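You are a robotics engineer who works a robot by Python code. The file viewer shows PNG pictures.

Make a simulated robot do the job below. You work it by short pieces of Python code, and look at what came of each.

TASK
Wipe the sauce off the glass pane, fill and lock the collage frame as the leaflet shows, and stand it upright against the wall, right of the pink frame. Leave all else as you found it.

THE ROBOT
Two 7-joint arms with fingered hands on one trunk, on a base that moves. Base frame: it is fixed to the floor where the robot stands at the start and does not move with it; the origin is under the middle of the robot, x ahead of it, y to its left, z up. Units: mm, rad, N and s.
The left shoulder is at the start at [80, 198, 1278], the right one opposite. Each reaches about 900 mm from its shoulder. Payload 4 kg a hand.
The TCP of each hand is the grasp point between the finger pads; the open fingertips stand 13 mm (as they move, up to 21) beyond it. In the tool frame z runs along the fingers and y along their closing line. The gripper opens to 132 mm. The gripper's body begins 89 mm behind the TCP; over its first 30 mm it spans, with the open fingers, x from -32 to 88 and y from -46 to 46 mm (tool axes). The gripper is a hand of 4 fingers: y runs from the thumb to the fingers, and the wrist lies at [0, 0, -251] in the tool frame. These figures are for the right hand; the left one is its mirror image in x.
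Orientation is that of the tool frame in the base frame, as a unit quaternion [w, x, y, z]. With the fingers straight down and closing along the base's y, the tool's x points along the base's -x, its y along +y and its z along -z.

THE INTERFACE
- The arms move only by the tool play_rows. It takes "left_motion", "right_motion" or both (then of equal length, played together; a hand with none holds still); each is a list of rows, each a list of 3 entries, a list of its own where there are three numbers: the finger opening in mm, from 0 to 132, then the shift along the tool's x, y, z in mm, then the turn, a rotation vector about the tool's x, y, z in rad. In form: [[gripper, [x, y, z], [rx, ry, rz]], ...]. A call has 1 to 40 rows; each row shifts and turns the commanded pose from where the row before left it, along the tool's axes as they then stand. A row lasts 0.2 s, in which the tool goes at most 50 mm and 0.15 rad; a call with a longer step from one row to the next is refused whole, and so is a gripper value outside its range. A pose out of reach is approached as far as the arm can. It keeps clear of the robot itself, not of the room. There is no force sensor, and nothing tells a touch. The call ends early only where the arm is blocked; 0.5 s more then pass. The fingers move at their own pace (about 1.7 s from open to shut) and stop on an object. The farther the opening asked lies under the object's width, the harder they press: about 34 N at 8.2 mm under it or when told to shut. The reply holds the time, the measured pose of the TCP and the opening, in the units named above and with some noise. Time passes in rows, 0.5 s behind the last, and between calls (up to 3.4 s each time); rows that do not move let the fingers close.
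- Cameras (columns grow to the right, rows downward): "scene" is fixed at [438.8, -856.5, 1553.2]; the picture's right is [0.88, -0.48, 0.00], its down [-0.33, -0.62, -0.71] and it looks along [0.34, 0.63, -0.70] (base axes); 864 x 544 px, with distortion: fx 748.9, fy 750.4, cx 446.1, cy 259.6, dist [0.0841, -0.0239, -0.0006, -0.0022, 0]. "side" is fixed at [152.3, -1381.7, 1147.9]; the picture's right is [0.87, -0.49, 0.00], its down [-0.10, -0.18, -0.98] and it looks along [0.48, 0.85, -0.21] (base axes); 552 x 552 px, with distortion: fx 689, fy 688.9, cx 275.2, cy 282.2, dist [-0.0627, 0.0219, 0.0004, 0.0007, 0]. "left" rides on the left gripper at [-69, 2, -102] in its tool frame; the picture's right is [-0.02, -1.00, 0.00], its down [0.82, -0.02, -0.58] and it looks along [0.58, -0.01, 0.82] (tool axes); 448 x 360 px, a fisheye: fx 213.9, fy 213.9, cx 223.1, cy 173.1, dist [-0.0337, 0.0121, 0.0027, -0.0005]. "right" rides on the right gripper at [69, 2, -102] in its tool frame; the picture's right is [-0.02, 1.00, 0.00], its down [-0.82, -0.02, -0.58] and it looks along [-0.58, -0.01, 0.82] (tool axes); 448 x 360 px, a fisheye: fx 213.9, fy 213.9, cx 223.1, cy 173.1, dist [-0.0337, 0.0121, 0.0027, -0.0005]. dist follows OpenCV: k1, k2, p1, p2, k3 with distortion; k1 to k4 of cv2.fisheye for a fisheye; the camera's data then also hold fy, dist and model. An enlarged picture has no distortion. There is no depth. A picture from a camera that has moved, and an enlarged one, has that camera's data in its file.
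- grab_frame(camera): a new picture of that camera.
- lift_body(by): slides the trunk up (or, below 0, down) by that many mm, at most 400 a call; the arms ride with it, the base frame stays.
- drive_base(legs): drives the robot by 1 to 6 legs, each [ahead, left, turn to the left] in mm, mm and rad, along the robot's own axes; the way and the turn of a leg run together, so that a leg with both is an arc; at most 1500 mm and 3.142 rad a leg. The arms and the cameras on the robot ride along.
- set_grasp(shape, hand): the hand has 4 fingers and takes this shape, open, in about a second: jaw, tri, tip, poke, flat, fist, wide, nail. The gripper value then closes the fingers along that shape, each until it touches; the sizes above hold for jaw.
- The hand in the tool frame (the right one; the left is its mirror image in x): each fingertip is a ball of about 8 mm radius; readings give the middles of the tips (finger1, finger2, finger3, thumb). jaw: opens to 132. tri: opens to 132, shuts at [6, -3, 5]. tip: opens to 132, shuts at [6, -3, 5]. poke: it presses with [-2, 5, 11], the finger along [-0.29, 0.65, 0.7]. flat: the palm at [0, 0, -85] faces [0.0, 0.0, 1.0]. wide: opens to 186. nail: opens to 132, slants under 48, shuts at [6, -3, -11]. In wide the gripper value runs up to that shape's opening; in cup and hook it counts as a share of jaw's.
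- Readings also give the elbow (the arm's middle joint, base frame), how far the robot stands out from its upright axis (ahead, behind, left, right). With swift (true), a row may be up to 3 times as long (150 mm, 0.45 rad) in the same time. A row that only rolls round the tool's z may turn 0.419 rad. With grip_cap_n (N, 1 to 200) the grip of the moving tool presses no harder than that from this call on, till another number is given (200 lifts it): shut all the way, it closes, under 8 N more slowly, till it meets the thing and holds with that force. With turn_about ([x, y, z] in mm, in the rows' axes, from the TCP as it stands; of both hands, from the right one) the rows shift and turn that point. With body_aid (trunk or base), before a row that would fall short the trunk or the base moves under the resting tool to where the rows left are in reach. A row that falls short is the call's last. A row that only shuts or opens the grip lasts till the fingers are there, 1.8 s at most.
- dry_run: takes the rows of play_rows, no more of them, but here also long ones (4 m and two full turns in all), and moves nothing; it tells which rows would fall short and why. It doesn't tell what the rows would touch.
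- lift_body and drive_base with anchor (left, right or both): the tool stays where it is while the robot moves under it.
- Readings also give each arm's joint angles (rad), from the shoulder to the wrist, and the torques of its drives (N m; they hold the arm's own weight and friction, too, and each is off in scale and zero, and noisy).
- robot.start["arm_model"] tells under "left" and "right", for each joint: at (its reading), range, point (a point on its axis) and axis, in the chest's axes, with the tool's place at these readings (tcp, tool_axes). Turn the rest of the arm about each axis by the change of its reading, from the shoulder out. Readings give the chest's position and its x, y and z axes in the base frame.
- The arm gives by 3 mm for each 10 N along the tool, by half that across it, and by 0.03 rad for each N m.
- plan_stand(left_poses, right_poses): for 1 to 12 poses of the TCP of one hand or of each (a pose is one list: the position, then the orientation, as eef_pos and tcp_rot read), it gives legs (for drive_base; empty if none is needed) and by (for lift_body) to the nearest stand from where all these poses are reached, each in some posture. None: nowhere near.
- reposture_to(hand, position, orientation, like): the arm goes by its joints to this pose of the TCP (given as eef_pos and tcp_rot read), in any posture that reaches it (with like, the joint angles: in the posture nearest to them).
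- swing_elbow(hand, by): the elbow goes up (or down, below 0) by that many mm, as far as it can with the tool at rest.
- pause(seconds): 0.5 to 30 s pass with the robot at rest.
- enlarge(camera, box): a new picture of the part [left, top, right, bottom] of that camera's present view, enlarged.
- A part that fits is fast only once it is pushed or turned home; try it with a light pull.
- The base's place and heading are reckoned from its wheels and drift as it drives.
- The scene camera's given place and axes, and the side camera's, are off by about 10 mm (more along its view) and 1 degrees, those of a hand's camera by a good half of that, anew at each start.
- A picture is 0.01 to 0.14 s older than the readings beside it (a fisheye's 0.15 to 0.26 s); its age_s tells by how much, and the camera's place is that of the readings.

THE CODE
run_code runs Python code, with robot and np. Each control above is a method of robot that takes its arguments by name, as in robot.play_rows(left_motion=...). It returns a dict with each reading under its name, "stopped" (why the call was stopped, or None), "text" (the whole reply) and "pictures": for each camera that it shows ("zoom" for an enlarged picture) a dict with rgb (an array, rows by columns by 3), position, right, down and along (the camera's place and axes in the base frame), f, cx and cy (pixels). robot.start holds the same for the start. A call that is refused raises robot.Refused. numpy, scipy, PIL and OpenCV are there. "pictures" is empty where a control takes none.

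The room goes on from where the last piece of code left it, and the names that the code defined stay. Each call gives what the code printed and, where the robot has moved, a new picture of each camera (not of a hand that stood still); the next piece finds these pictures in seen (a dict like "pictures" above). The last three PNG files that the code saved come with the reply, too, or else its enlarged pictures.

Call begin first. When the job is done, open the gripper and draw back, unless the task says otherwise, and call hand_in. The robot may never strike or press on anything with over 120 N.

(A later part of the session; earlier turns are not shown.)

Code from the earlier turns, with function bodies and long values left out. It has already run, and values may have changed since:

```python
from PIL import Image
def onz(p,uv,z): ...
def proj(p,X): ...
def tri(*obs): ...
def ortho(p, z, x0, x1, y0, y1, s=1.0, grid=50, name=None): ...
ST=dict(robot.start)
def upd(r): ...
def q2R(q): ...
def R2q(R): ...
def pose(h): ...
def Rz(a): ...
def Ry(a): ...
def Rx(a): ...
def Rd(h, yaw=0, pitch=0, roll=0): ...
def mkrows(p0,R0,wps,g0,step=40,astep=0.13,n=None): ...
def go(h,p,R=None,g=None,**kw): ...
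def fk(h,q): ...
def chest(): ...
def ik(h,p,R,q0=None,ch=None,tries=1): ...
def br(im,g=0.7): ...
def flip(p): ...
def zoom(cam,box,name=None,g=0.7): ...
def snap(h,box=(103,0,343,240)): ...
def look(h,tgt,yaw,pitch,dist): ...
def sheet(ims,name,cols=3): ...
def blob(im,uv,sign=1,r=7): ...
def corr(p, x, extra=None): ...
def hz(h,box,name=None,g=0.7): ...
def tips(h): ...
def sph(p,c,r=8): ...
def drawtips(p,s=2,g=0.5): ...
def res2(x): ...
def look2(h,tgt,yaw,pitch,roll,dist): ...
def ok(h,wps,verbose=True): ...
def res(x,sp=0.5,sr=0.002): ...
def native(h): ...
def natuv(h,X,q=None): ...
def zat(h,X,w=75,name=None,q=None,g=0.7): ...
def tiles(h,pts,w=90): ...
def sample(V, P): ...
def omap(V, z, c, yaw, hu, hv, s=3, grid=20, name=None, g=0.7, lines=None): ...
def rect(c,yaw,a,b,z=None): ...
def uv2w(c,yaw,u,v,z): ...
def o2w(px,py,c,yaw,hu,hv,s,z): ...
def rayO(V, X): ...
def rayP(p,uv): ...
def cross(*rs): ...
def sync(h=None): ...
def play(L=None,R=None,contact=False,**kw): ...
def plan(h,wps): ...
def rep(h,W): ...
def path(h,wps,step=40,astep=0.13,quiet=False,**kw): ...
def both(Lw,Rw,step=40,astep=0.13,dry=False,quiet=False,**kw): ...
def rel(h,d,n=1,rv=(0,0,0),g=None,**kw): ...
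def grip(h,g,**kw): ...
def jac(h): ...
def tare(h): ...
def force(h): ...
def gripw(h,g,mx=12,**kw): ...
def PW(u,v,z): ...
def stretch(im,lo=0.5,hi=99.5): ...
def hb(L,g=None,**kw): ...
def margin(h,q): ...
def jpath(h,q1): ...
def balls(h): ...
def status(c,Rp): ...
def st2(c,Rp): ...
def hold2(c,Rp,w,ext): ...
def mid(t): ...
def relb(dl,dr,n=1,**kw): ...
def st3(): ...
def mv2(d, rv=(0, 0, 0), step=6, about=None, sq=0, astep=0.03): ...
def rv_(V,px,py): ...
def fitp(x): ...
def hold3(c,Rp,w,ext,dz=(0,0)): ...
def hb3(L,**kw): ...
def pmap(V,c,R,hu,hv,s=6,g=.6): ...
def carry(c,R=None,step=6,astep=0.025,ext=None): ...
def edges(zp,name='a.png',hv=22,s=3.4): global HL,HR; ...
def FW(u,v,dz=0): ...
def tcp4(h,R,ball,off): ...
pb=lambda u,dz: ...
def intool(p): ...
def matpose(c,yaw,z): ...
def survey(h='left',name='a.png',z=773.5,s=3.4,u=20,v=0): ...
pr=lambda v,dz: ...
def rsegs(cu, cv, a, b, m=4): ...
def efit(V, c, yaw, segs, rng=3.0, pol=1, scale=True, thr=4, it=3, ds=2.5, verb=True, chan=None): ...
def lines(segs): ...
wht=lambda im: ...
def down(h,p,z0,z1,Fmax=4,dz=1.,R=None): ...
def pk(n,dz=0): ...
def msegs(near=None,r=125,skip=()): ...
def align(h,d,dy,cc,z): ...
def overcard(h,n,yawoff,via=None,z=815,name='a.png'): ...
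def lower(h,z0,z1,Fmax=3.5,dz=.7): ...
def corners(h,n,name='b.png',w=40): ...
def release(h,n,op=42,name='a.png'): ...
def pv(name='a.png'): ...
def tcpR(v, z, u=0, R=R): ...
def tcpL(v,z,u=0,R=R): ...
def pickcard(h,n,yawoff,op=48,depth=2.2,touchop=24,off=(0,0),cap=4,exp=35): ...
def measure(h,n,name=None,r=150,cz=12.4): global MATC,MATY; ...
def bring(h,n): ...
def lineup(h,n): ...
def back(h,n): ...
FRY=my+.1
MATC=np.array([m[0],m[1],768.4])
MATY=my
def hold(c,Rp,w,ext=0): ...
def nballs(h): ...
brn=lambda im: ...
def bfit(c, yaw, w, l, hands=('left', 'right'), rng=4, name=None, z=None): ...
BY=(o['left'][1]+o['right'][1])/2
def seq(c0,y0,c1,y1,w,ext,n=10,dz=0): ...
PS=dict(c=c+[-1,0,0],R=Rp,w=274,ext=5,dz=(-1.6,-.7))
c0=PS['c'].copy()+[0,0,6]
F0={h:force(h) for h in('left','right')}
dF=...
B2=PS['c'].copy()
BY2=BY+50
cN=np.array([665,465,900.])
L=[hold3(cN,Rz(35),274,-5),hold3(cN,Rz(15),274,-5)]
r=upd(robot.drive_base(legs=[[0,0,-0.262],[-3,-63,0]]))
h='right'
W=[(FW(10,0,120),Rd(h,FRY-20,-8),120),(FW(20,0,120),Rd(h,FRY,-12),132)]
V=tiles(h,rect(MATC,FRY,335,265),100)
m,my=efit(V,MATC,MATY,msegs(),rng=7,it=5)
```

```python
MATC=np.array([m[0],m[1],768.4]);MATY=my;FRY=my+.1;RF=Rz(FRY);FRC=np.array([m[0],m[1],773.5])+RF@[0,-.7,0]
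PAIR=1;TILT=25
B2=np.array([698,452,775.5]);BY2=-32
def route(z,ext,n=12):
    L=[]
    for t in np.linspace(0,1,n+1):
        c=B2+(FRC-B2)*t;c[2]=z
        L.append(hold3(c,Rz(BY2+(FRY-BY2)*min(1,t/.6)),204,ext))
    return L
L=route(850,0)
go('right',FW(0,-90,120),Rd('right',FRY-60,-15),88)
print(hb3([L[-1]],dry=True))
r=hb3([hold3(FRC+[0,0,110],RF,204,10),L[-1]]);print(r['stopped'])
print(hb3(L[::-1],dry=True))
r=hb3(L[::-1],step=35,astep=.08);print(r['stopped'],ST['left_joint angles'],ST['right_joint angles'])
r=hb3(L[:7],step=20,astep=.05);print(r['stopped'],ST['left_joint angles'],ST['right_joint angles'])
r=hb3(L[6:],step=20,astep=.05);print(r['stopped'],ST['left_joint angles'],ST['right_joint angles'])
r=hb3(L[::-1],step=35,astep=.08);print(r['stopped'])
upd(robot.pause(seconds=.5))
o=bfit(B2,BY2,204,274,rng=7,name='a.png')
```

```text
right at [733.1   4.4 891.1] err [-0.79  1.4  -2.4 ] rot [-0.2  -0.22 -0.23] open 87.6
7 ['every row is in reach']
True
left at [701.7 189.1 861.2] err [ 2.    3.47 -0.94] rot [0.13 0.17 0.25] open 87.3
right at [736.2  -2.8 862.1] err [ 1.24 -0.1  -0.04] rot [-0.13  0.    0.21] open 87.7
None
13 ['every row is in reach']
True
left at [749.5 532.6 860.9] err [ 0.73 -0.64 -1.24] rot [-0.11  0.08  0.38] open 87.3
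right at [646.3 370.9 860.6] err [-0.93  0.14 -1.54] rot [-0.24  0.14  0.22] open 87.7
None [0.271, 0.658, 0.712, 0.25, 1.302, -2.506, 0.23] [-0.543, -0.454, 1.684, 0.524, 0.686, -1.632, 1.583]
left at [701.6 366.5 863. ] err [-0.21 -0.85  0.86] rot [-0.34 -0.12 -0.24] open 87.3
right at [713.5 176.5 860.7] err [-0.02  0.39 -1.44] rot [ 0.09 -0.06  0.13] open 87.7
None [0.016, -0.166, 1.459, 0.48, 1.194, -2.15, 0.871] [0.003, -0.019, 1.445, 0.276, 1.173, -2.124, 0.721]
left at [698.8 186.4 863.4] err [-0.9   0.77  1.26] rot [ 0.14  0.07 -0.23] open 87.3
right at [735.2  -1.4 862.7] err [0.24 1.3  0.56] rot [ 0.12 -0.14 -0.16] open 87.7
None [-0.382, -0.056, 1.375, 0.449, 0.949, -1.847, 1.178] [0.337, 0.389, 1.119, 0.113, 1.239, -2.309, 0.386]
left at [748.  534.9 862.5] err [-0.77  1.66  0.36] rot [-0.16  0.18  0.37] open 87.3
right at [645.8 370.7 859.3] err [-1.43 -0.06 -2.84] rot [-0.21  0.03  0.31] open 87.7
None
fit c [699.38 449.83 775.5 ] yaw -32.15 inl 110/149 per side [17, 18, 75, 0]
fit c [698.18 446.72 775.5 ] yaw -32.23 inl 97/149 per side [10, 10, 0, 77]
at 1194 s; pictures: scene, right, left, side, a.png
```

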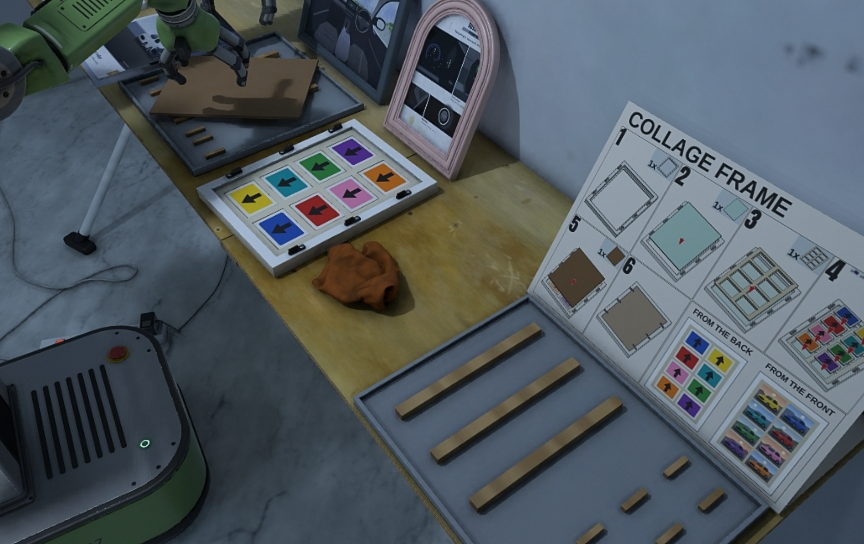

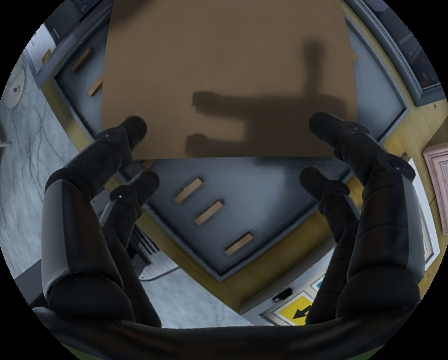

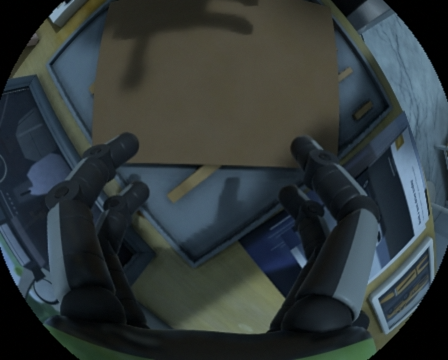

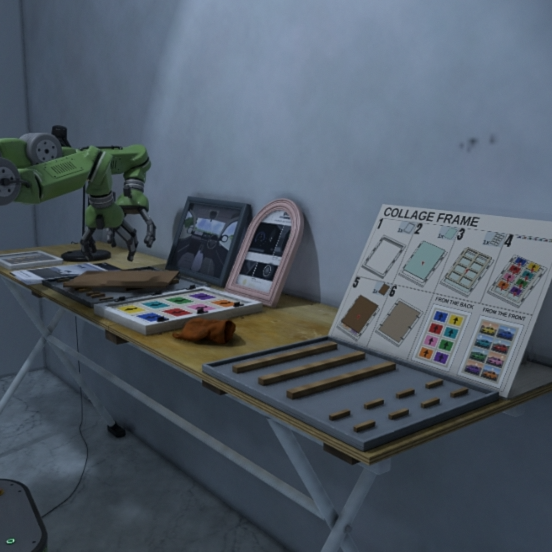

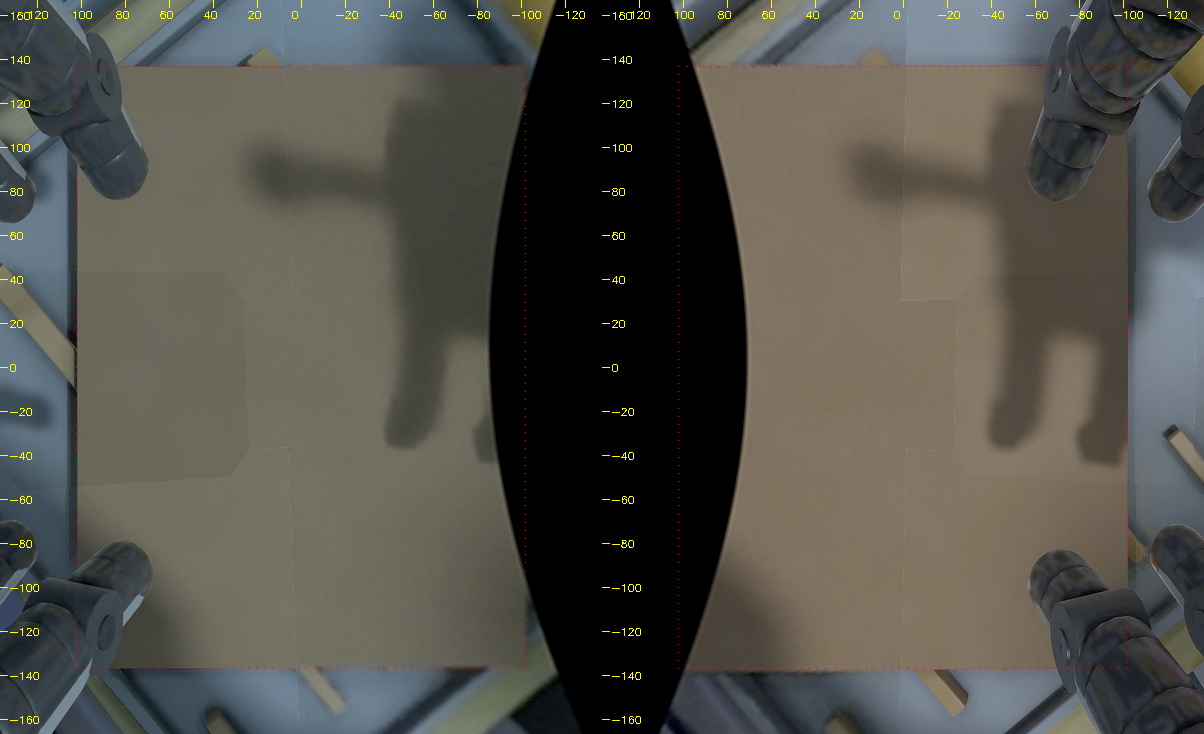

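```python
B2=(o['left'][0]+o['right'][0])/2;BY2=-32.2;Rp=Rz(BY2)
c=np.array([B2[0],B2[1],772.5])
for dz in (45,25,18,15,14): hb3([hold3(c+[0,0,dz],Rp,204,6)],quiet=True,step=10)
def pfit(h,c,yaw,w=204,l=274,rng=4,depth=110):
    s=1 if h=='left' else -1
    V=tiles(h,rect(np.array(c)+Rz(yaw)@[0,s*(w/2-depth/2+15),0],yaw,l+30,depth+30),110)
    S=[((-l/2+5,s*w/2),(l/2-5,s*w/2),(0,s)),((l/2,s*(w/2-5)),(l/2,s*(w/2-depth)),(1,0)),((-l/2,s*(w/2-5)),(-l/2,s*(w/2-depth)),(-1,0))]
    return efit(V,c,yaw,S,rng=rng,chan=brn,scale=True,it=4)+(V,)
for k in range(3):
    upd(robot.pause(seconds=.5))
    for h in('left','right'):
        cc,cy,V=pfit(h,B2,BY2);print(h,'ball-plate',np.round((nballs(h)-cc)@Rp,1),'ball-c',np.round((nballs(h)-c)@Rp,1))
omap(V,cc[2],cc,cy,170,135,2.5,20,'a.png',lines=[[(137,102),(137,-102),(-137,-102),(-137,102),(137,102)]]);None
```

```text
fit c [699.   448.67 775.96] yaw -32.10 inl 145/189 per side [36, 38, 71, 0]
left ball-plate [  0.5 113.6  10.1] ball-c [  0.5 114.   13.6]
fit c [699.64 445.89 776.6 ] yaw -32.26 inl 124/189 per side [39, 26, 0, 59]
right ball-plate [  -1.8 -115.4    9.5] ball-c [   0.2 -116.9   13.6]
fit c [699.01 448.69 775.94] yaw -32.12 inl 145/189 per side [36, 38, 71, 0]
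left ball-plate [  0.5 113.5  10.1] ball-c [  0.5 114.   13.6]
fit c [699.68 445.91 776.58] yaw -32.27 inl 122/189 per side [38, 27, 0, 57]
right ball-plate [  -1.8 -115.4    9.5] ball-c [   0.2 -116.9   13.6]
fit c [699.02 448.67 775.95] yaw -32.11 inl 145/189 per side [36, 37, 72, 0]
left ball-plate [  0.5 113.5  10.1] ball-c [  0.5 114.   13.6]
fit c [699.69 445.91 776.59] yaw -32.27 inl 125/189 per side [40, 27, 0, 58]
right ball-plate [  -1.8 -115.4    9.5] ball-c [   0.2 -116.9   13.6]
at 1200 s; pictures: scene, right, left, side, a.png
```

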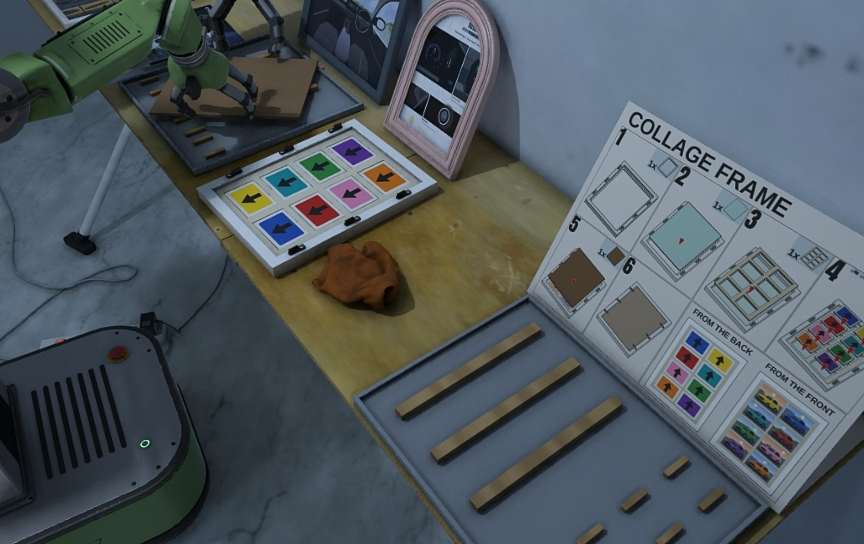

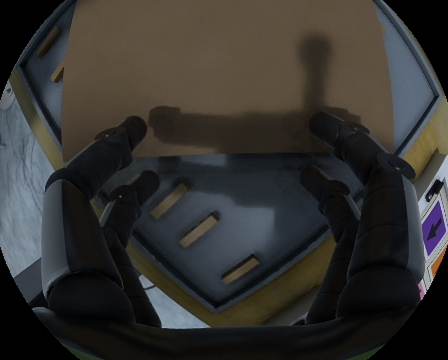

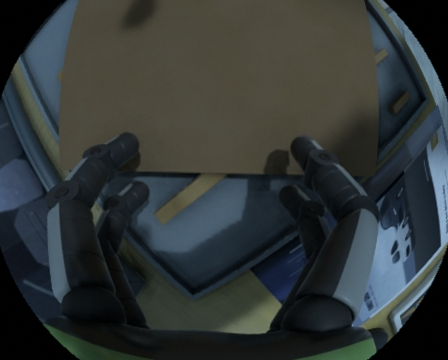

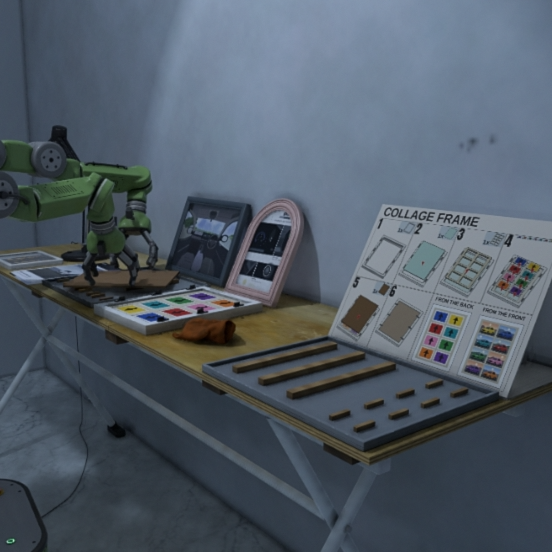

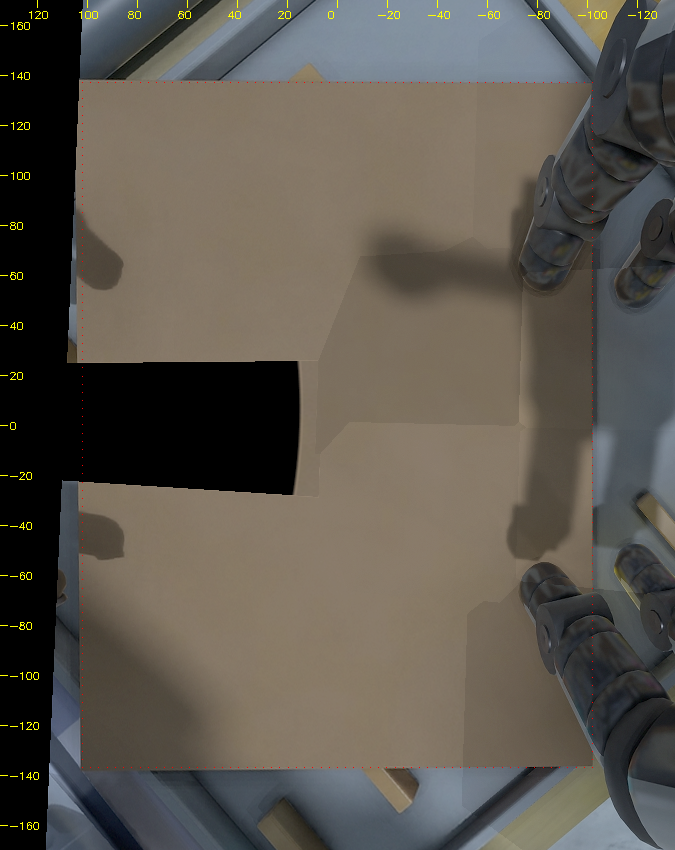

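```python
PS=dict(c=np.array([B2[0],B2[1],786.5]),R=Rp,w=204,ext=6,dz=(0,.5))
for h in ('left','right'): tare(h)
carry(np.array([B2[0],B2[1],779.])+Rp@[.5,-.7,0],step=4)
carry(PS['c']-[0,0,3],step=3);carry(PS['c']-[0,0,2.7],step=3)
for h in ('left','right'): tare(h)
for e in (3,1,-1,-2.5,-4,-5.5,-7,-8):
    carry(PS['c'],ext=e)
    f=[abs(force(h)@Rp[:,1]) for h in('left','right')]
    if np.mean(f)>14: break
print(PS)
for h in('left','right'):
    cc,cy,V=pfit(h,B2,BY2);print(h,'ball-plate',np.round((nballs(h)-cc)@Rp,1))
```

```text
l [  0.1 116.1  -0.2] F [ 0.1 -0.3 -0.3] r [   0.3 -117.9   -0.2] F [-0.7 -0.9  1. ] 0.784 -0.463
 l [ -0.1 116.2  -0.7] F [-0.2 -0.5  0.1] r [  -0.2 -115.6   -0.6] F [ 0.2  0.3 -0.4] 0.794 -0.461
 l [ -0.2 115.6  -0.3] F [-0.5 -0.6 -0. ] r [   0.3 -115.9    0. ] F [-0.4 -0.3 -0.1] 0.796 -0.456
 l [ -0.8 112.3  -1.5] F [0.4 0.3 0.4] r [   0.4 -112.5    0. ] F [ 0.1 -0.1  0.7] 0.773 -0.44
 l [  0.5 112.3  -0.3] F [0.3 0.9 0.3] r [  -0.6 -110.3    0. ] F [0.3 0.  0.7] 0.754 -0.431
 l [  1.5 108.9   0.5] F [ 0.4  1.6 -0.5] r [  -1.  -109.1   -1.3] F [ 0.5  0.2 -0.5] 0.747 -0.424
 l [  1.3 108.4   0.8] F [ 0.7  4.9 -1.3] r [   0.4 -109.8   -0.4] F [ 0.2 -1.7 -2. ] 0.735 -0.417
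 l [  0.8 108.7   0.3] F [ 0.1  8.  -1.3] r [  -1.7 -109.8   -2. ] F [ 0.5 -4.  -4.6] 0.728 -0.412
 l [ -0.  108.3   2.5] F [-0.1 12.1 -1.3] r [  -0.8 -108.    -1.3] F [ 1.3 -7.1 -4.5] 0.709 -0.396
 l [  0.  107.8   2.7] F [ 0.5 15.5 -0.5] r [   0.  -108.7   -2.4] F [ 1.4 -9.2 -5. ] 0.698 -0.391
 l [  0.1 107.8   3. ] F [ 0.9 16.9 -1.2] r [   0.1 -108.7   -2.4] F [ 1.2 -9.5 -5.8] 0.696 -0.389
{'c': array([698.83, 447.42, 773.3 ]), 'R': array([[ 0.85,  0.53,  0.  ],
       [-0.53,  0.85, -0.  ],
       [-0.  ,  0.  ,  1.  ]]), 'w': 204, 'ext': -8, 'dz': (0, 0.5)}
fit c [698.9  448.09 778.34] yaw -32.19 inl 97/189 per side [14, 15, 68, 0]
left ball-plate [  0.4 107.2  -2. ]
fit c [697.86 444.89 776.47] yaw -32.34 inl 77/189 per side [11, 8, 0, 58]
right ball-plate [  -0.4 -106.    -5.6]
at 1207 s; pictures: scene, right, left, side, 2740_zoom.png, 2741_zoom.png, 2742_zoom.png
```

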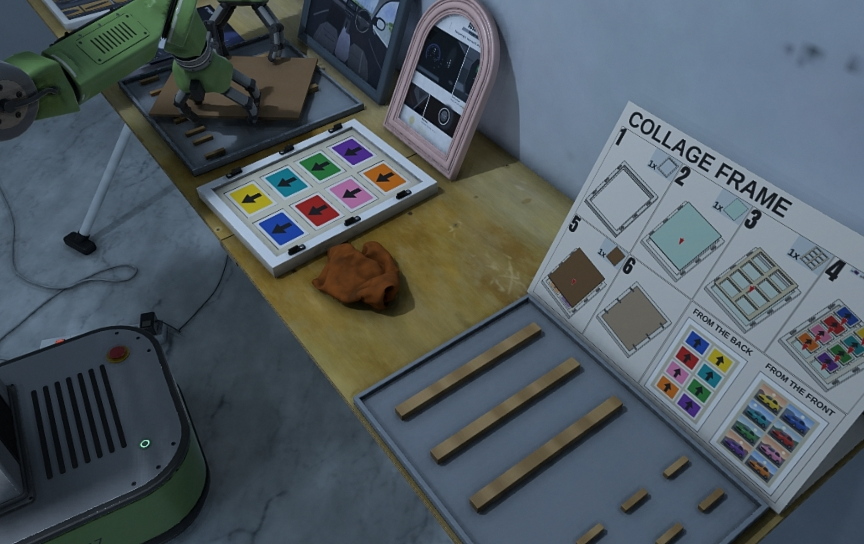

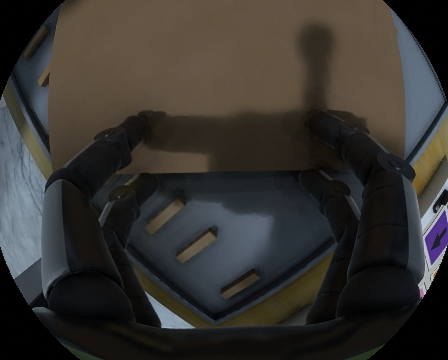

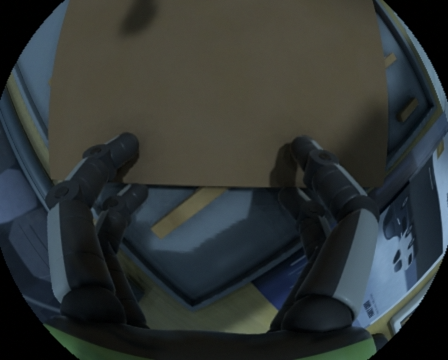

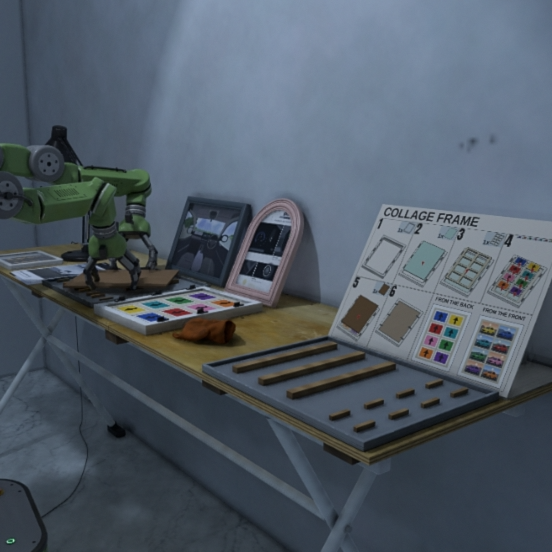

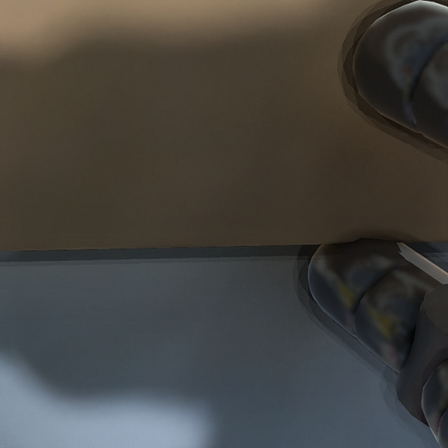

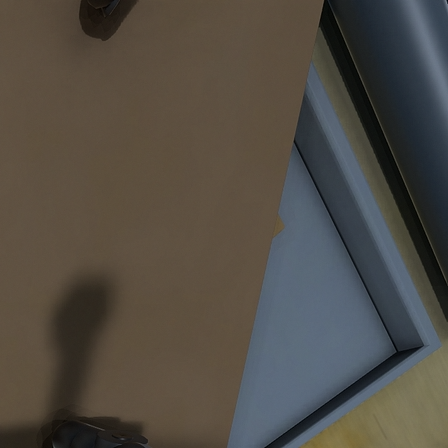

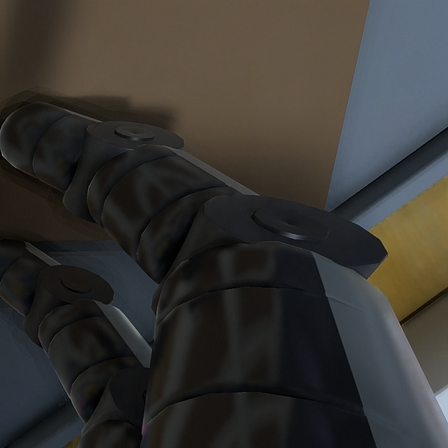

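```python
carry(PS['c'],ext=-4);carry(PS['c'],ext=2)
for h in('left','right'):
    cc,cy,V=pfit(h,B2,BY2);print(h,'ball-plate',np.round((nballs(h)-cc)@Rp,1))
for h in ('left','right'): tare(h)
for e,dl,dr in ((0,.3,1),(-1.5,.2,1.3),(-3,-.4,2),(-4.5,-1,2.7),(-6,-1.6,3.3),(-7.5,-2.2,3.9)):
    PS['dz']=(dl,dr);carry(PS['c'],ext=e)
for h in('left','right'):
    cc,cy,V=pfit(h,B2,BY2);print(h,'ball-plate',np.round((nballs(h)-cc)@Rp,1))
def ballview(name):
    ims=[br(zat(h,b,45)['rgb'],.6) for h in('left','right') for b in balls(h)]
    Image.fromarray(np.vstack([np.hstack(ims[:2]),np.hstack(ims[2:])])).save(name)
ballview('a.png')
```

```text
l [  0.3 108.5   1.3] F [ 0.2  6.8 -1.1] r [  -0.4 -107.8   -1.4] F [ 0.4 -4.2 -3.3] 0.721 -0.405
 l [ -0.6 112.1  -0.8] F [0.4 0.3 0.6] r [   0.4 -111.4    1.2] F [0.2 0.1 0.4] 0.77 -0.426
fit c [699.77 447.94 775.14] yaw -32.32 inl 144/189 per side [36, 37, 71, 0]
left ball-plate [ -1.1 111.1  -2.6]
fit c [698.79 445.57 776.69] yaw -32.25 inl 116/189 per side [30, 23, 0, 63]
right ball-plate [  -0.5 -109.8   -2.1]
 l [  0.6 110.3  -0.7] F [-0.1 -0.1 -0.3] r [  -1.3 -110.2    0.5] F [-0.  -0.4  0.6] 0.754 -0.421
 l [  0.2 110.3   0.1] F [ 0.4  2.5 -1.4] r [  -0.2 -108.8    1. ] F [ 0.4  0.3 -1.6] 0.744 -0.414
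 l [  0.1 110.3   0.5] F [ 0.6  5.5 -2.8] r [  -0.2 -109.     0.2] F [ 0.2 -3.2 -2.1] 0.735 -0.407
 l [  0.3 109.9   0.2] F [ 0.5  9.5 -2.2] r [  -0.5 -108.8   -0. ] F [ 0.4 -5.4 -5.1] 0.723 -0.401
 l [  0.2 109.3  -0.5] F [-0.  12.3 -2. ] r [  -0.4 -109.1    0.3] F [ 0.9 -7.4 -6.7] 0.716 -0.4
 l [  0.3 109.1  -0.6] F [ 0.1 16.1 -2.7] r [  -0.7 -109.3   -0.1] F [ 1.2 -8.3 -8.8] 0.707 -0.396
fit c [699.58 448.81 776.74] yaw -32.24 inl 141/189 per side [37, 37, 67, 0]
left ball-plate [  0.4 107.5  -4.1]
fit c [697.36 445.13 775.59] yaw -32.34 inl 121/189 per side [39, 26, 0, 56]
right ball-plate [  -0.7 -106.5   -2.4]
at 1212 s; pictures: scene, side, a.png
```

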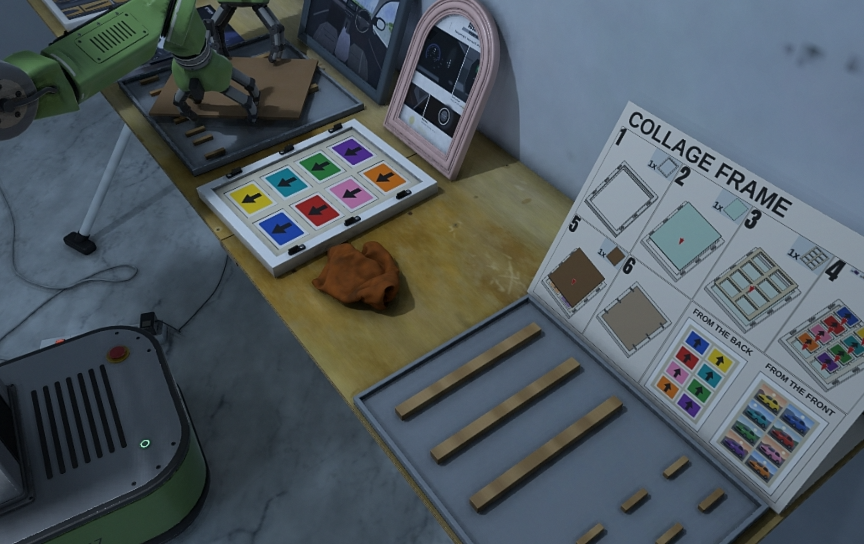

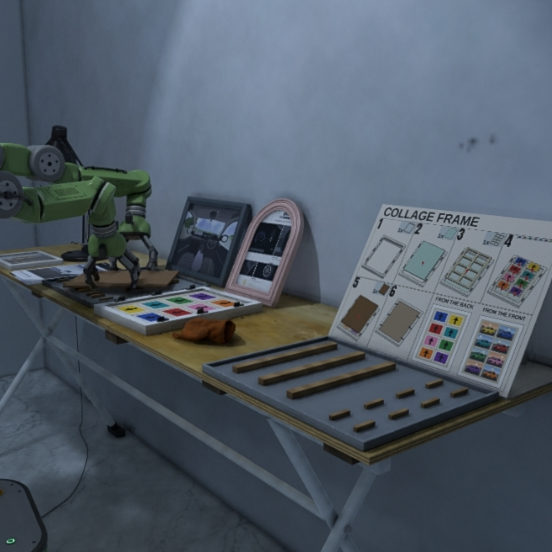

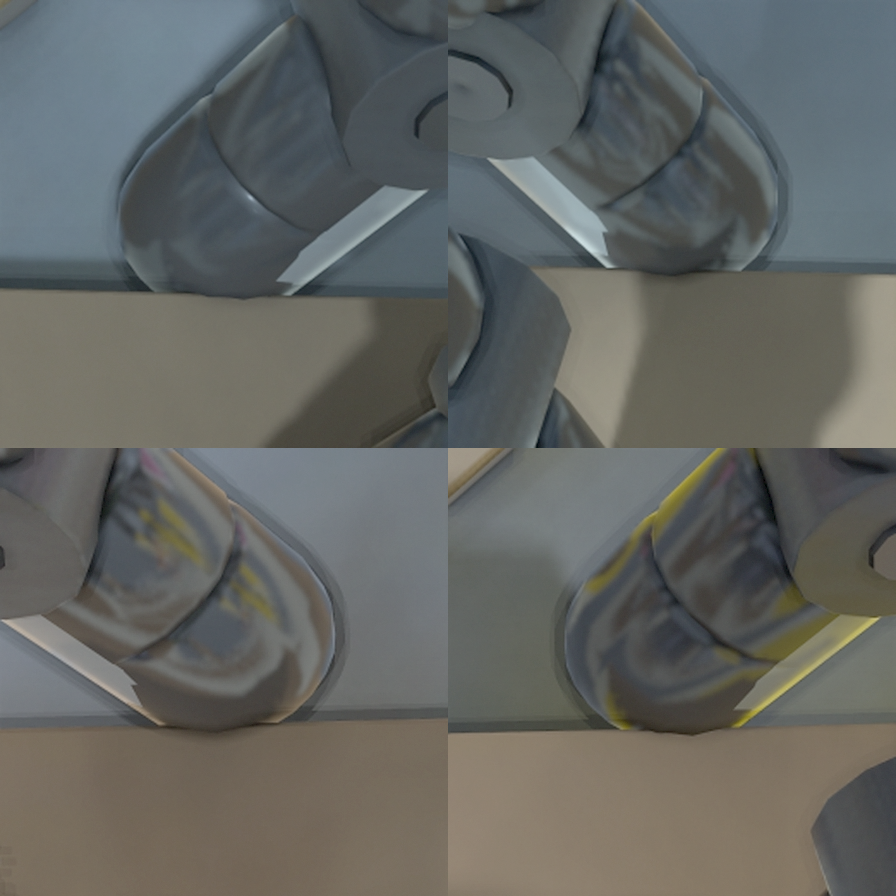

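```python
def inhand():
    for h in('left','right'):
        s=1 if h=='left' else -1;y=np.degrees(np.arctan2(PS['R'][1,0],PS['R'][0,0]))
        c=nballs(h)-PS['R']@[0,s*107,-3]
        cc,cy,V=pfit(h,c,y);print(h,'ball-plate',np.round((nballs(h)-cc)@PS['R'],1))
carry(PS['c']+[0,0,8],step=2.5);inhand()
carry(PS['c']+[0,0,22],step=4);inhand()
ballview('a.png')
```

```text
l [  0.1 107.7   0.5] F [-0.  16.2 -1.8] r [  -0.5 -109.3    0.6] F [ 1.2 -9.  -8.4] 0.689 -0.401
fit c [698.17 447.29 783.99] yaw -32.31 inl 147/189 per side [42, 37, 68, 0]
left ball-plate [  0.6 108.2  -2.2]
fit c [696.24 445.07 783.78] yaw -32.32 inl 103/189 per side [28, 18, 0, 57]
right ball-plate [   0.4 -105.9   -1.9]
 l [ -0.2 108.7  -0.7] F [ 0.7 17.6 -2.4] r [   0.6 -107.5    1.7] F [  0.4 -10.3  -8. ] 0.661 -0.414
fit c [699.54 447.81 806.95] yaw -32.23 inl 146/189 per side [42, 38, 66, 0]
left ball-plate [ -0.6 108.   -4.3]
fit c [698.15 445.5  806.16] yaw -32.28 inl 121/189 per side [35, 24, 0, 62]
right ball-plate [   0.1 -105.5   -1.2]
at 1215 s; pictures: scene, right, left, side, a.png
```

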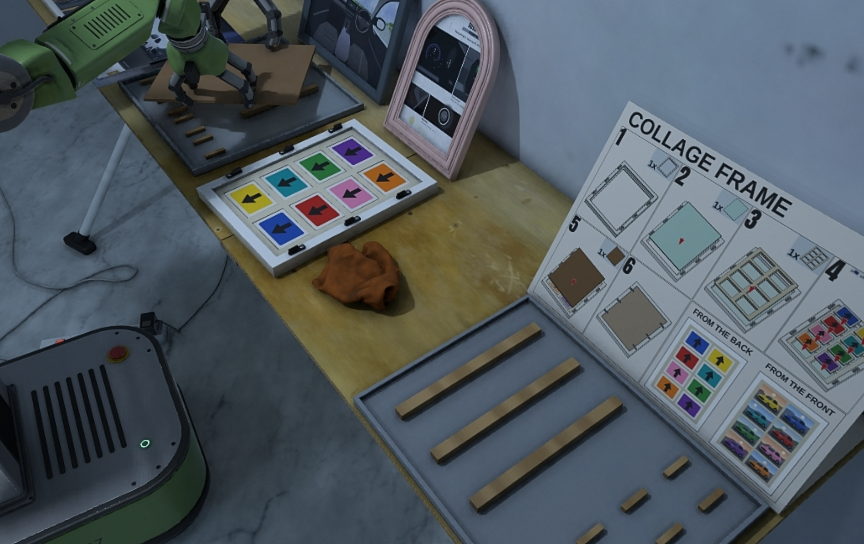

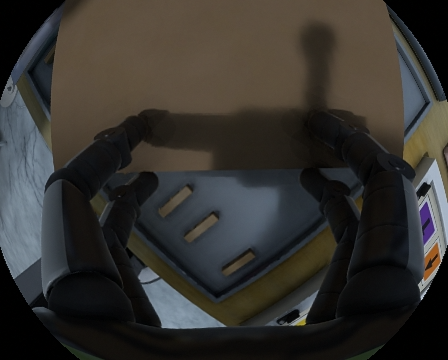

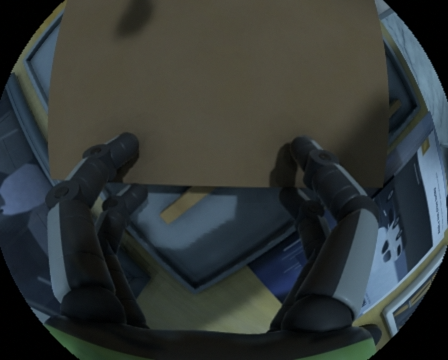

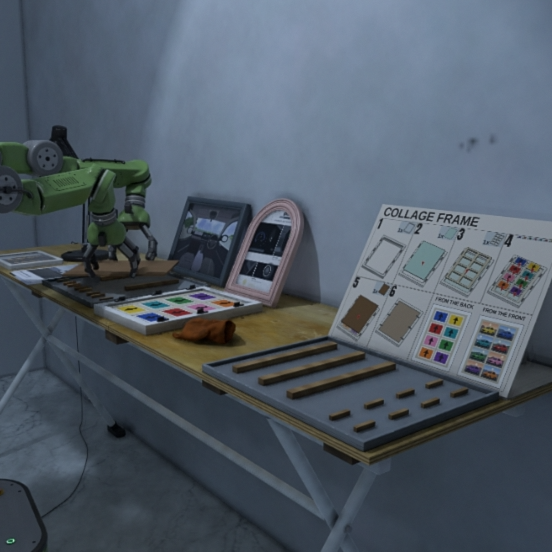

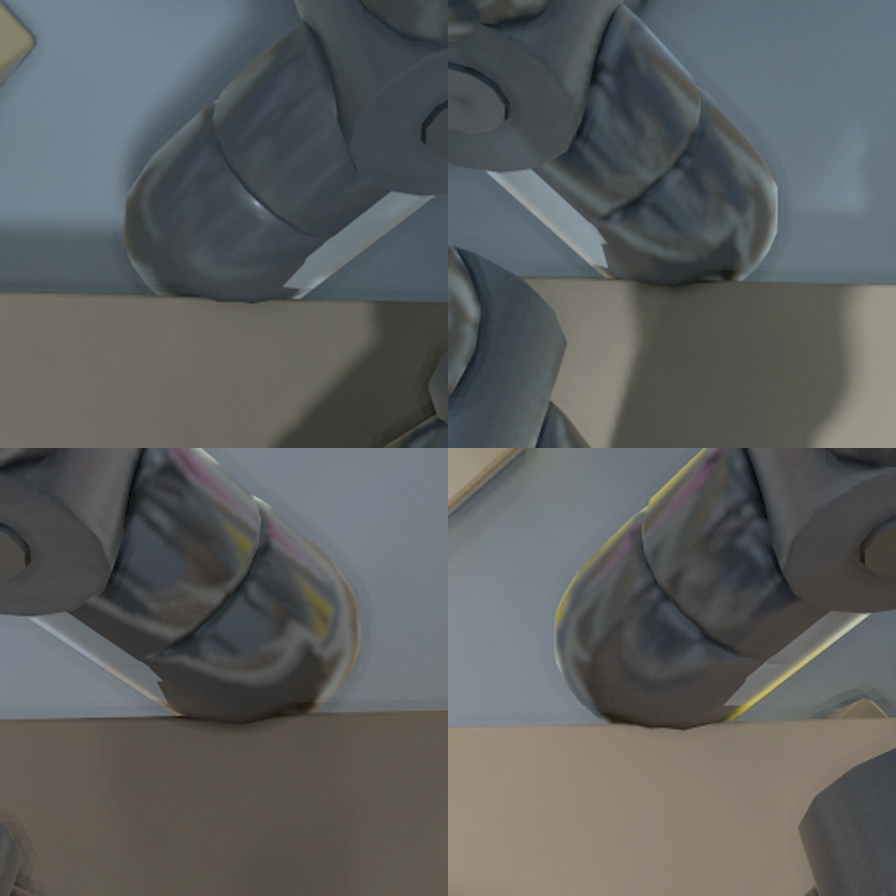

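```python
cA=PS['c'].copy();cB=np.array([FRC[0],FRC[1],cA[2]])
for t in (.1,.2,.3,.45,.6,.8,1):
    r=carry(cA+(cB-cA)*t,Rz(BY2+(FRY-BY2)*min(1,t/.6)),step=9,astep=.025)
    if r['stopped']: break
    Rp=PS['R'];bl,brr=[(nballs(h)-PS['c'])@Rp for h in('left','right')];sep=bl[1]-brr[1]
    if sep<212 or sep>221: print('SEP',sep);break
    PS['dz']=(PS['dz'][0]-np.clip(bl[2]*.5,-1,1),PS['dz'][1]-np.clip(brr[2]*.5,-1,1))
print(PS);inhand();ballview('a.png')
```

```text
l [ -0.3 109.2   0.1] F [ 0.9 17.5 -2.1] r [  -0.4 -109.2    1.5] F [  1.3 -10.5  -6.9] 0.468 -0.424
 l [ -0.5 107.9  -0.8] F [ 0.8 17.4 -0.9] r [   0.4 -107.9    2.9] F [  1.8 -11.8  -4.2] 0.307 -0.375
 l [  0.9 108.2  -1.4] F [ 2.3 17.8 -2. ] r [  -0.9 -108.8    1.5] F [  0.4 -12.7  -3.8] 0.138 -0.283
 l [ -2.  107.4  -1.1] F [ 1.6 16.6 -2.4] r [  -2.2 -108.     0.3] F [  0.2 -12.8  -2.1] -0.089 -0.094
 l [ -0.9 107.1  -1.5] F [ 3.8 15.8 -2.4] r [  -0.6 -108.7    1.4] F [  0.3 -13.8  -1.7] -0.288 0.145
 l [ -0.7 108.6  -1.3] F [ 3.8 15.1 -2.8] r [  -0.3 -108.5    0.5] F [  0.5 -13.9  -1.8] -0.188 0.232
 l [ -1.6 106.8  -0.3] F [ 2.  14.9 -2.5] r [  -0.5 -108.4    2.8] F [  0.5 -14.6  -1.7] -0.033 0.375
{'c': array([717.33,  91.47, 803.3 ]), 'R': array([[ 0.98, -0.18,  0.  ],
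       [ 0.18,  0.98,  0.  ],
       [ 0.  ,  0.  ,  1.  ]]), 'w': 204, 'ext': -7.5, 'dz': (np.float64(0.9701659113531945), np.float64(-0.6679612176151071))}
fit c [717.2   90.3  809.31] yaw 10.63 inl 119/189 per side [16, 41, 62, 0]
left ball-plate [ -1.2 107.9  -6.3]
fit c [717.34  87.53 807.83] yaw 10.53 inl 140/189 per side [40, 42, 0, 58]
right ball-plate [   0.3 -104.5   -1.7]
at 1228 s; pictures: scene, right, left, side, a.png
```

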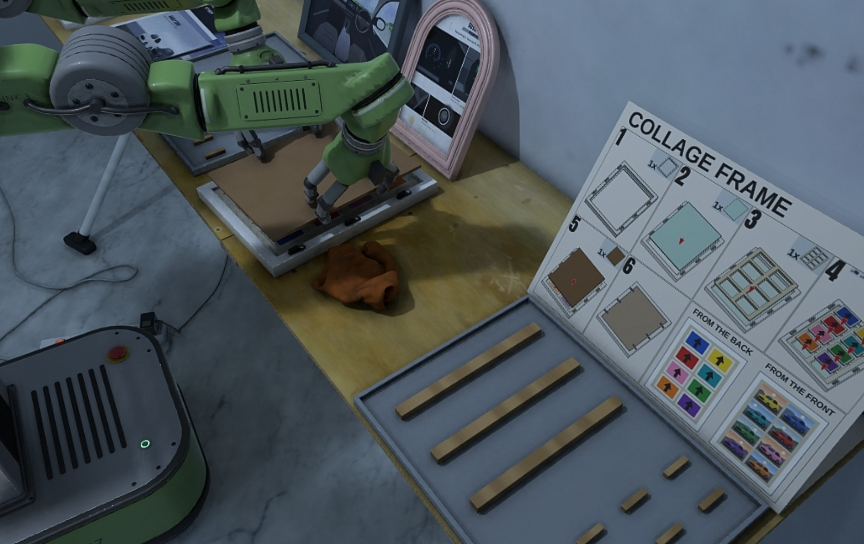

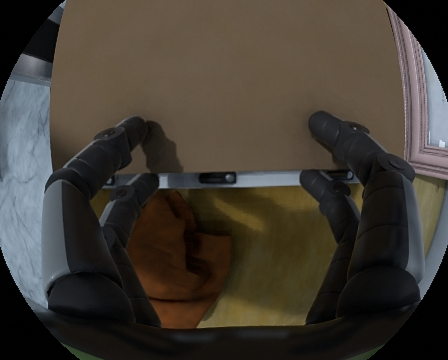

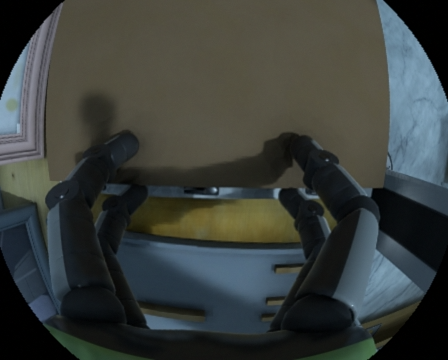

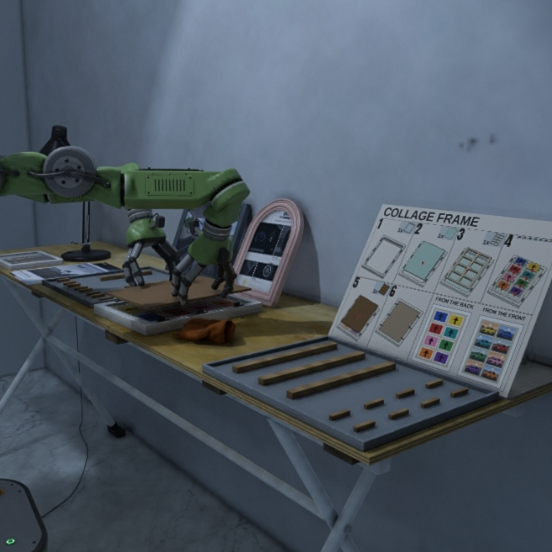

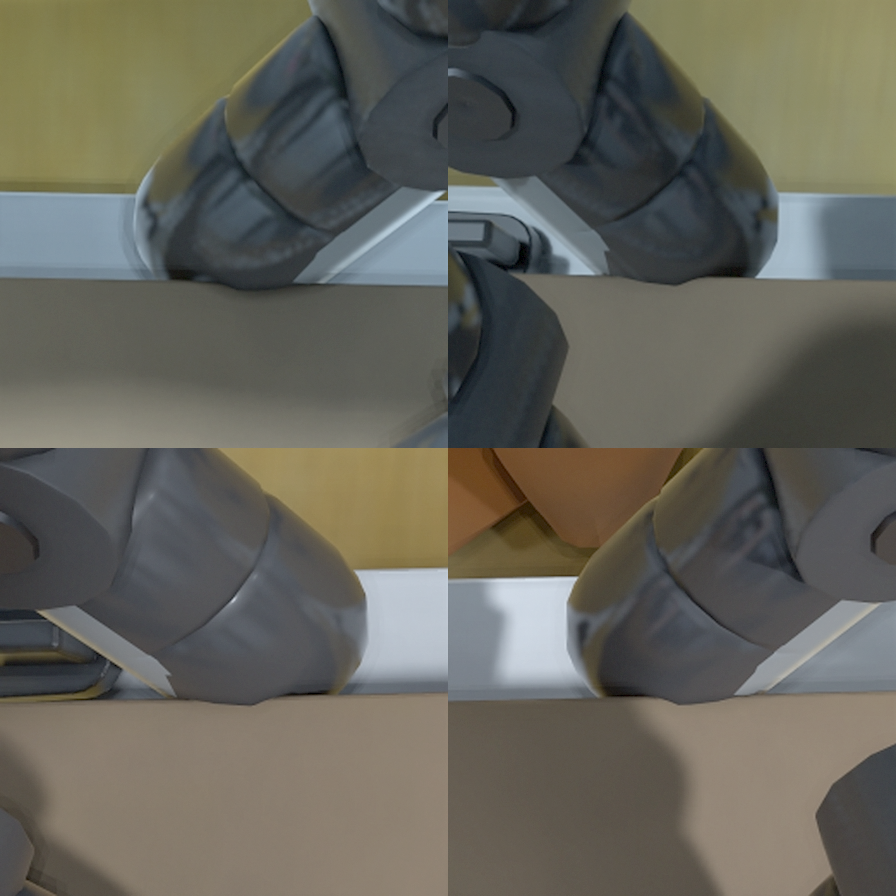

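```python
carry(np.array([FRC[0],FRC[1],788.]),step=4)
def relfit(name='a.png'):
    upd(robot.pause(seconds=.5));ims=[];out={}
    for h in('left','right'):
        s=1 if h=='left' else -1;y=np.degrees(np.arctan2(PS['R'][1,0],PS['R'][0,0]))
        c=nballs(h)-PS['R']@[0,s*107,-3]
        cc,cy,V=pfit(h,c,y)
        V2=tiles(h,rect(FW(0,s*115),FRY,300,30),75);V['T']+=V2['T']
        S=[((-150,s*121),(150,s*121),(0,s))]
        fc,fy=efit(V,FRC,FRY,S,rng=4,pol=-1,scale=False,chan=lambda im:im[...,2],it=4)
        print(h,'plate in frame: v %.1f  u(vs FRC) %.1f yaw %.2f  z %.1f'%(((cc-fc)@RF)[1],((cc-FRC)@RF)[0],cy-fy,cc[2]))
        ims.append(omap(V,777,FW(0,s*114),FRY,165,18,5,10,lines=[[(u,-16),(u,16)] for u in(-101.5,0,101.5)]));out[h]=(cc,cy,fc,fy,V)
    Image.fromarray(np.rot90(np.hstack(ims))).save(name);return out
o=relfit()
```

```text
l [ -0.9 107.5  -0. ] F [ 1.2 15.7 -2. ] r [  -1.2 -109.6   -1.5] F [  1.6 -14.8  -3.1] -0.028 0.386
fit c [716.49  90.65 792.82] yaw 10.58 inl 154/189 per side [42, 42, 70, 0]
fit c [717.31  91.59 773.5 ] yaw 10.59 inl 51/120 per side [0, 0, 51, 0]
left plate in frame: v -0.8  u(vs FRC) -1.0 yaw -0.01  z 792.8
fit c [717.24  87.21 793.19] yaw 10.52 inl 113/189 per side [38, 16, 0, 59]
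fit c [717.86  88.61 773.5 ] yaw 10.51 inl 57/120 per side [0, 0, 0, 57]
right plate in frame: v -1.3  u(vs FRC) -0.9 yaw 0.01  z 793.2
at 1230 s; pictures: scene, right, left, side, a.png
```

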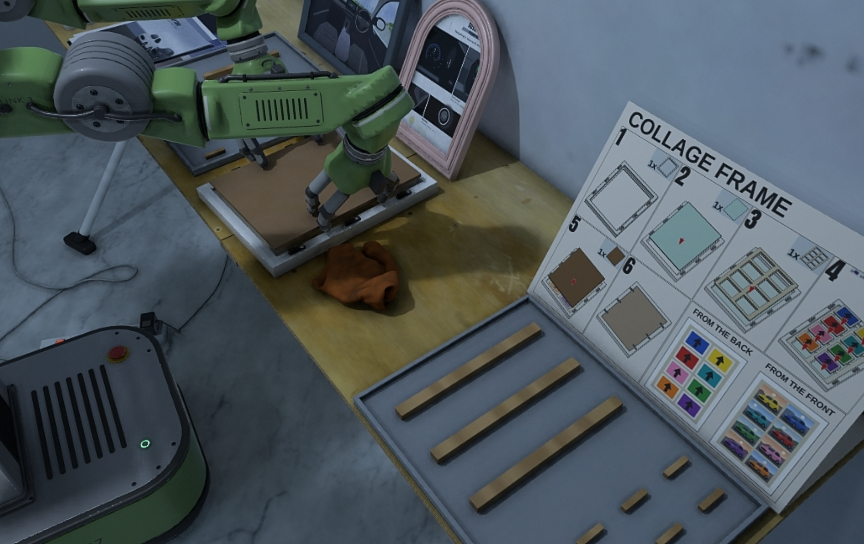

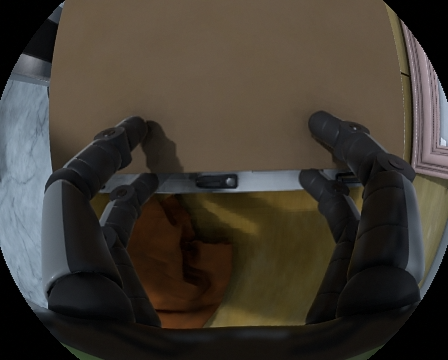

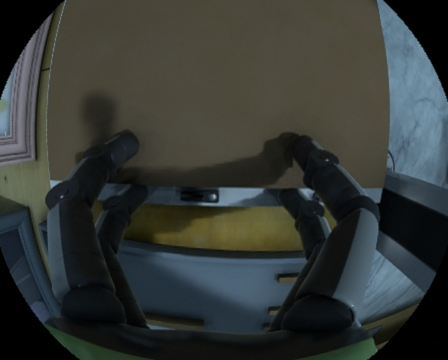

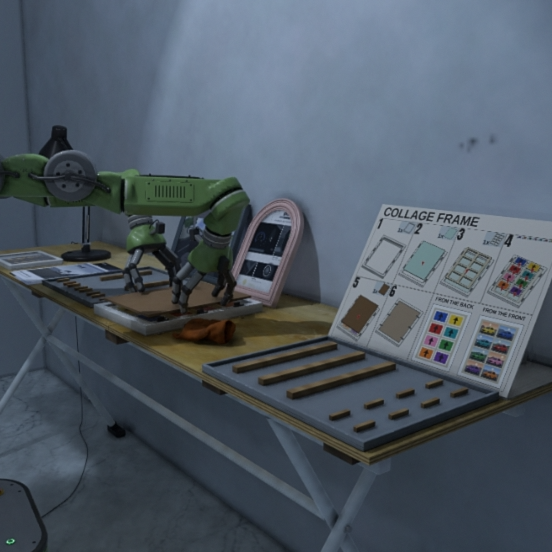

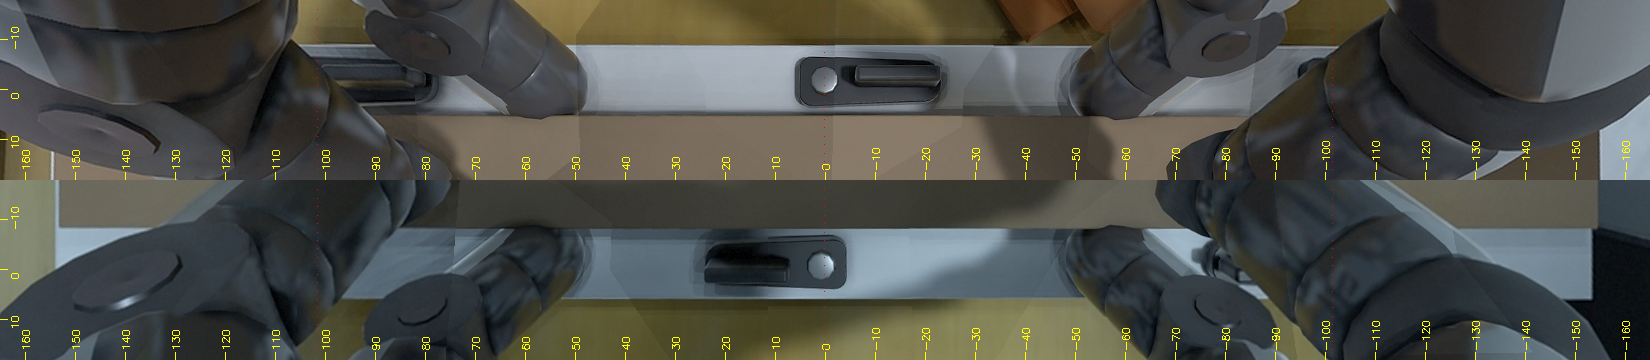

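```python
carry(PS['c']+RF@[1.3,1.0,-2],step=3)
F0={h:force(h) for h in('left','right')}
for i in range(7):
    carry(PS['c']-[0,0,1],step=3)
    dF=[force(h)[2]-F0[h][2] for h in F0]
    if max(dF)>2.5: break
print(PS['c'],dF)
o=relfit()
```

```text
l [  0.1 108.1  -0.7] F [ 2.8 15.2 -2.4] r [  -0.3 -109.4    0.6] F [  1.1 -15.   -2.6] -0.023 0.386
 l [ -0.8 107.3   0.1] F [ 1.7 15.9 -2.5] r [  -1.5 -110.5    1.1] F [  1.6 -15.9  -2.2] -0.024 0.387
 l [ -0.4 106.7   0.4] F [ 2.6 16.4 -1.4] r [   0.1 -107.8   -0.1] F [  0.5 -15.4  -2.5] -0.024 0.394
 l [ -0.4 106.6   1.4] F [ 1.9 15.7 -0.7] r [   0.3 -108.1    0.7] F [  0.3 -13.8  -0.3] -0.023 0.393
 l [ -0.9 106.6   2.2] F [ 3.2 14.1  0.2] r [   0.4 -108.1    1.6] F [  0.2 -13.6   2.3] -0.023 0.394
[718.42  92.69 782.  ] [np.float64(2.6117871205775445), np.float64(4.898357018806168)]
fit c [718.62  91.53 788.63] yaw 10.82 inl 156/189 per side [42, 42, 72, 0]
fit c [717.39  91.12 773.5 ] yaw 10.67 inl 54/120 per side [0, 0, 54, 0]
left plate in frame: v 0.2  u(vs FRC) 1.3 yaw 0.15  z 788.6
fit c [717.81  89.21 788.63] yaw 10.72 inl 124/189 per side [36, 30, 0, 58]
fit c [717.63  89.88 773.5 ] yaw 10.55 inl 61/120 per side [0, 0, 0, 61]
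right plate in frame: v -0.7  u(vs FRC) 0.1 yaw 0.17  z 788.6
at 1233 s; pictures: scene, right, left, side, a.png
```

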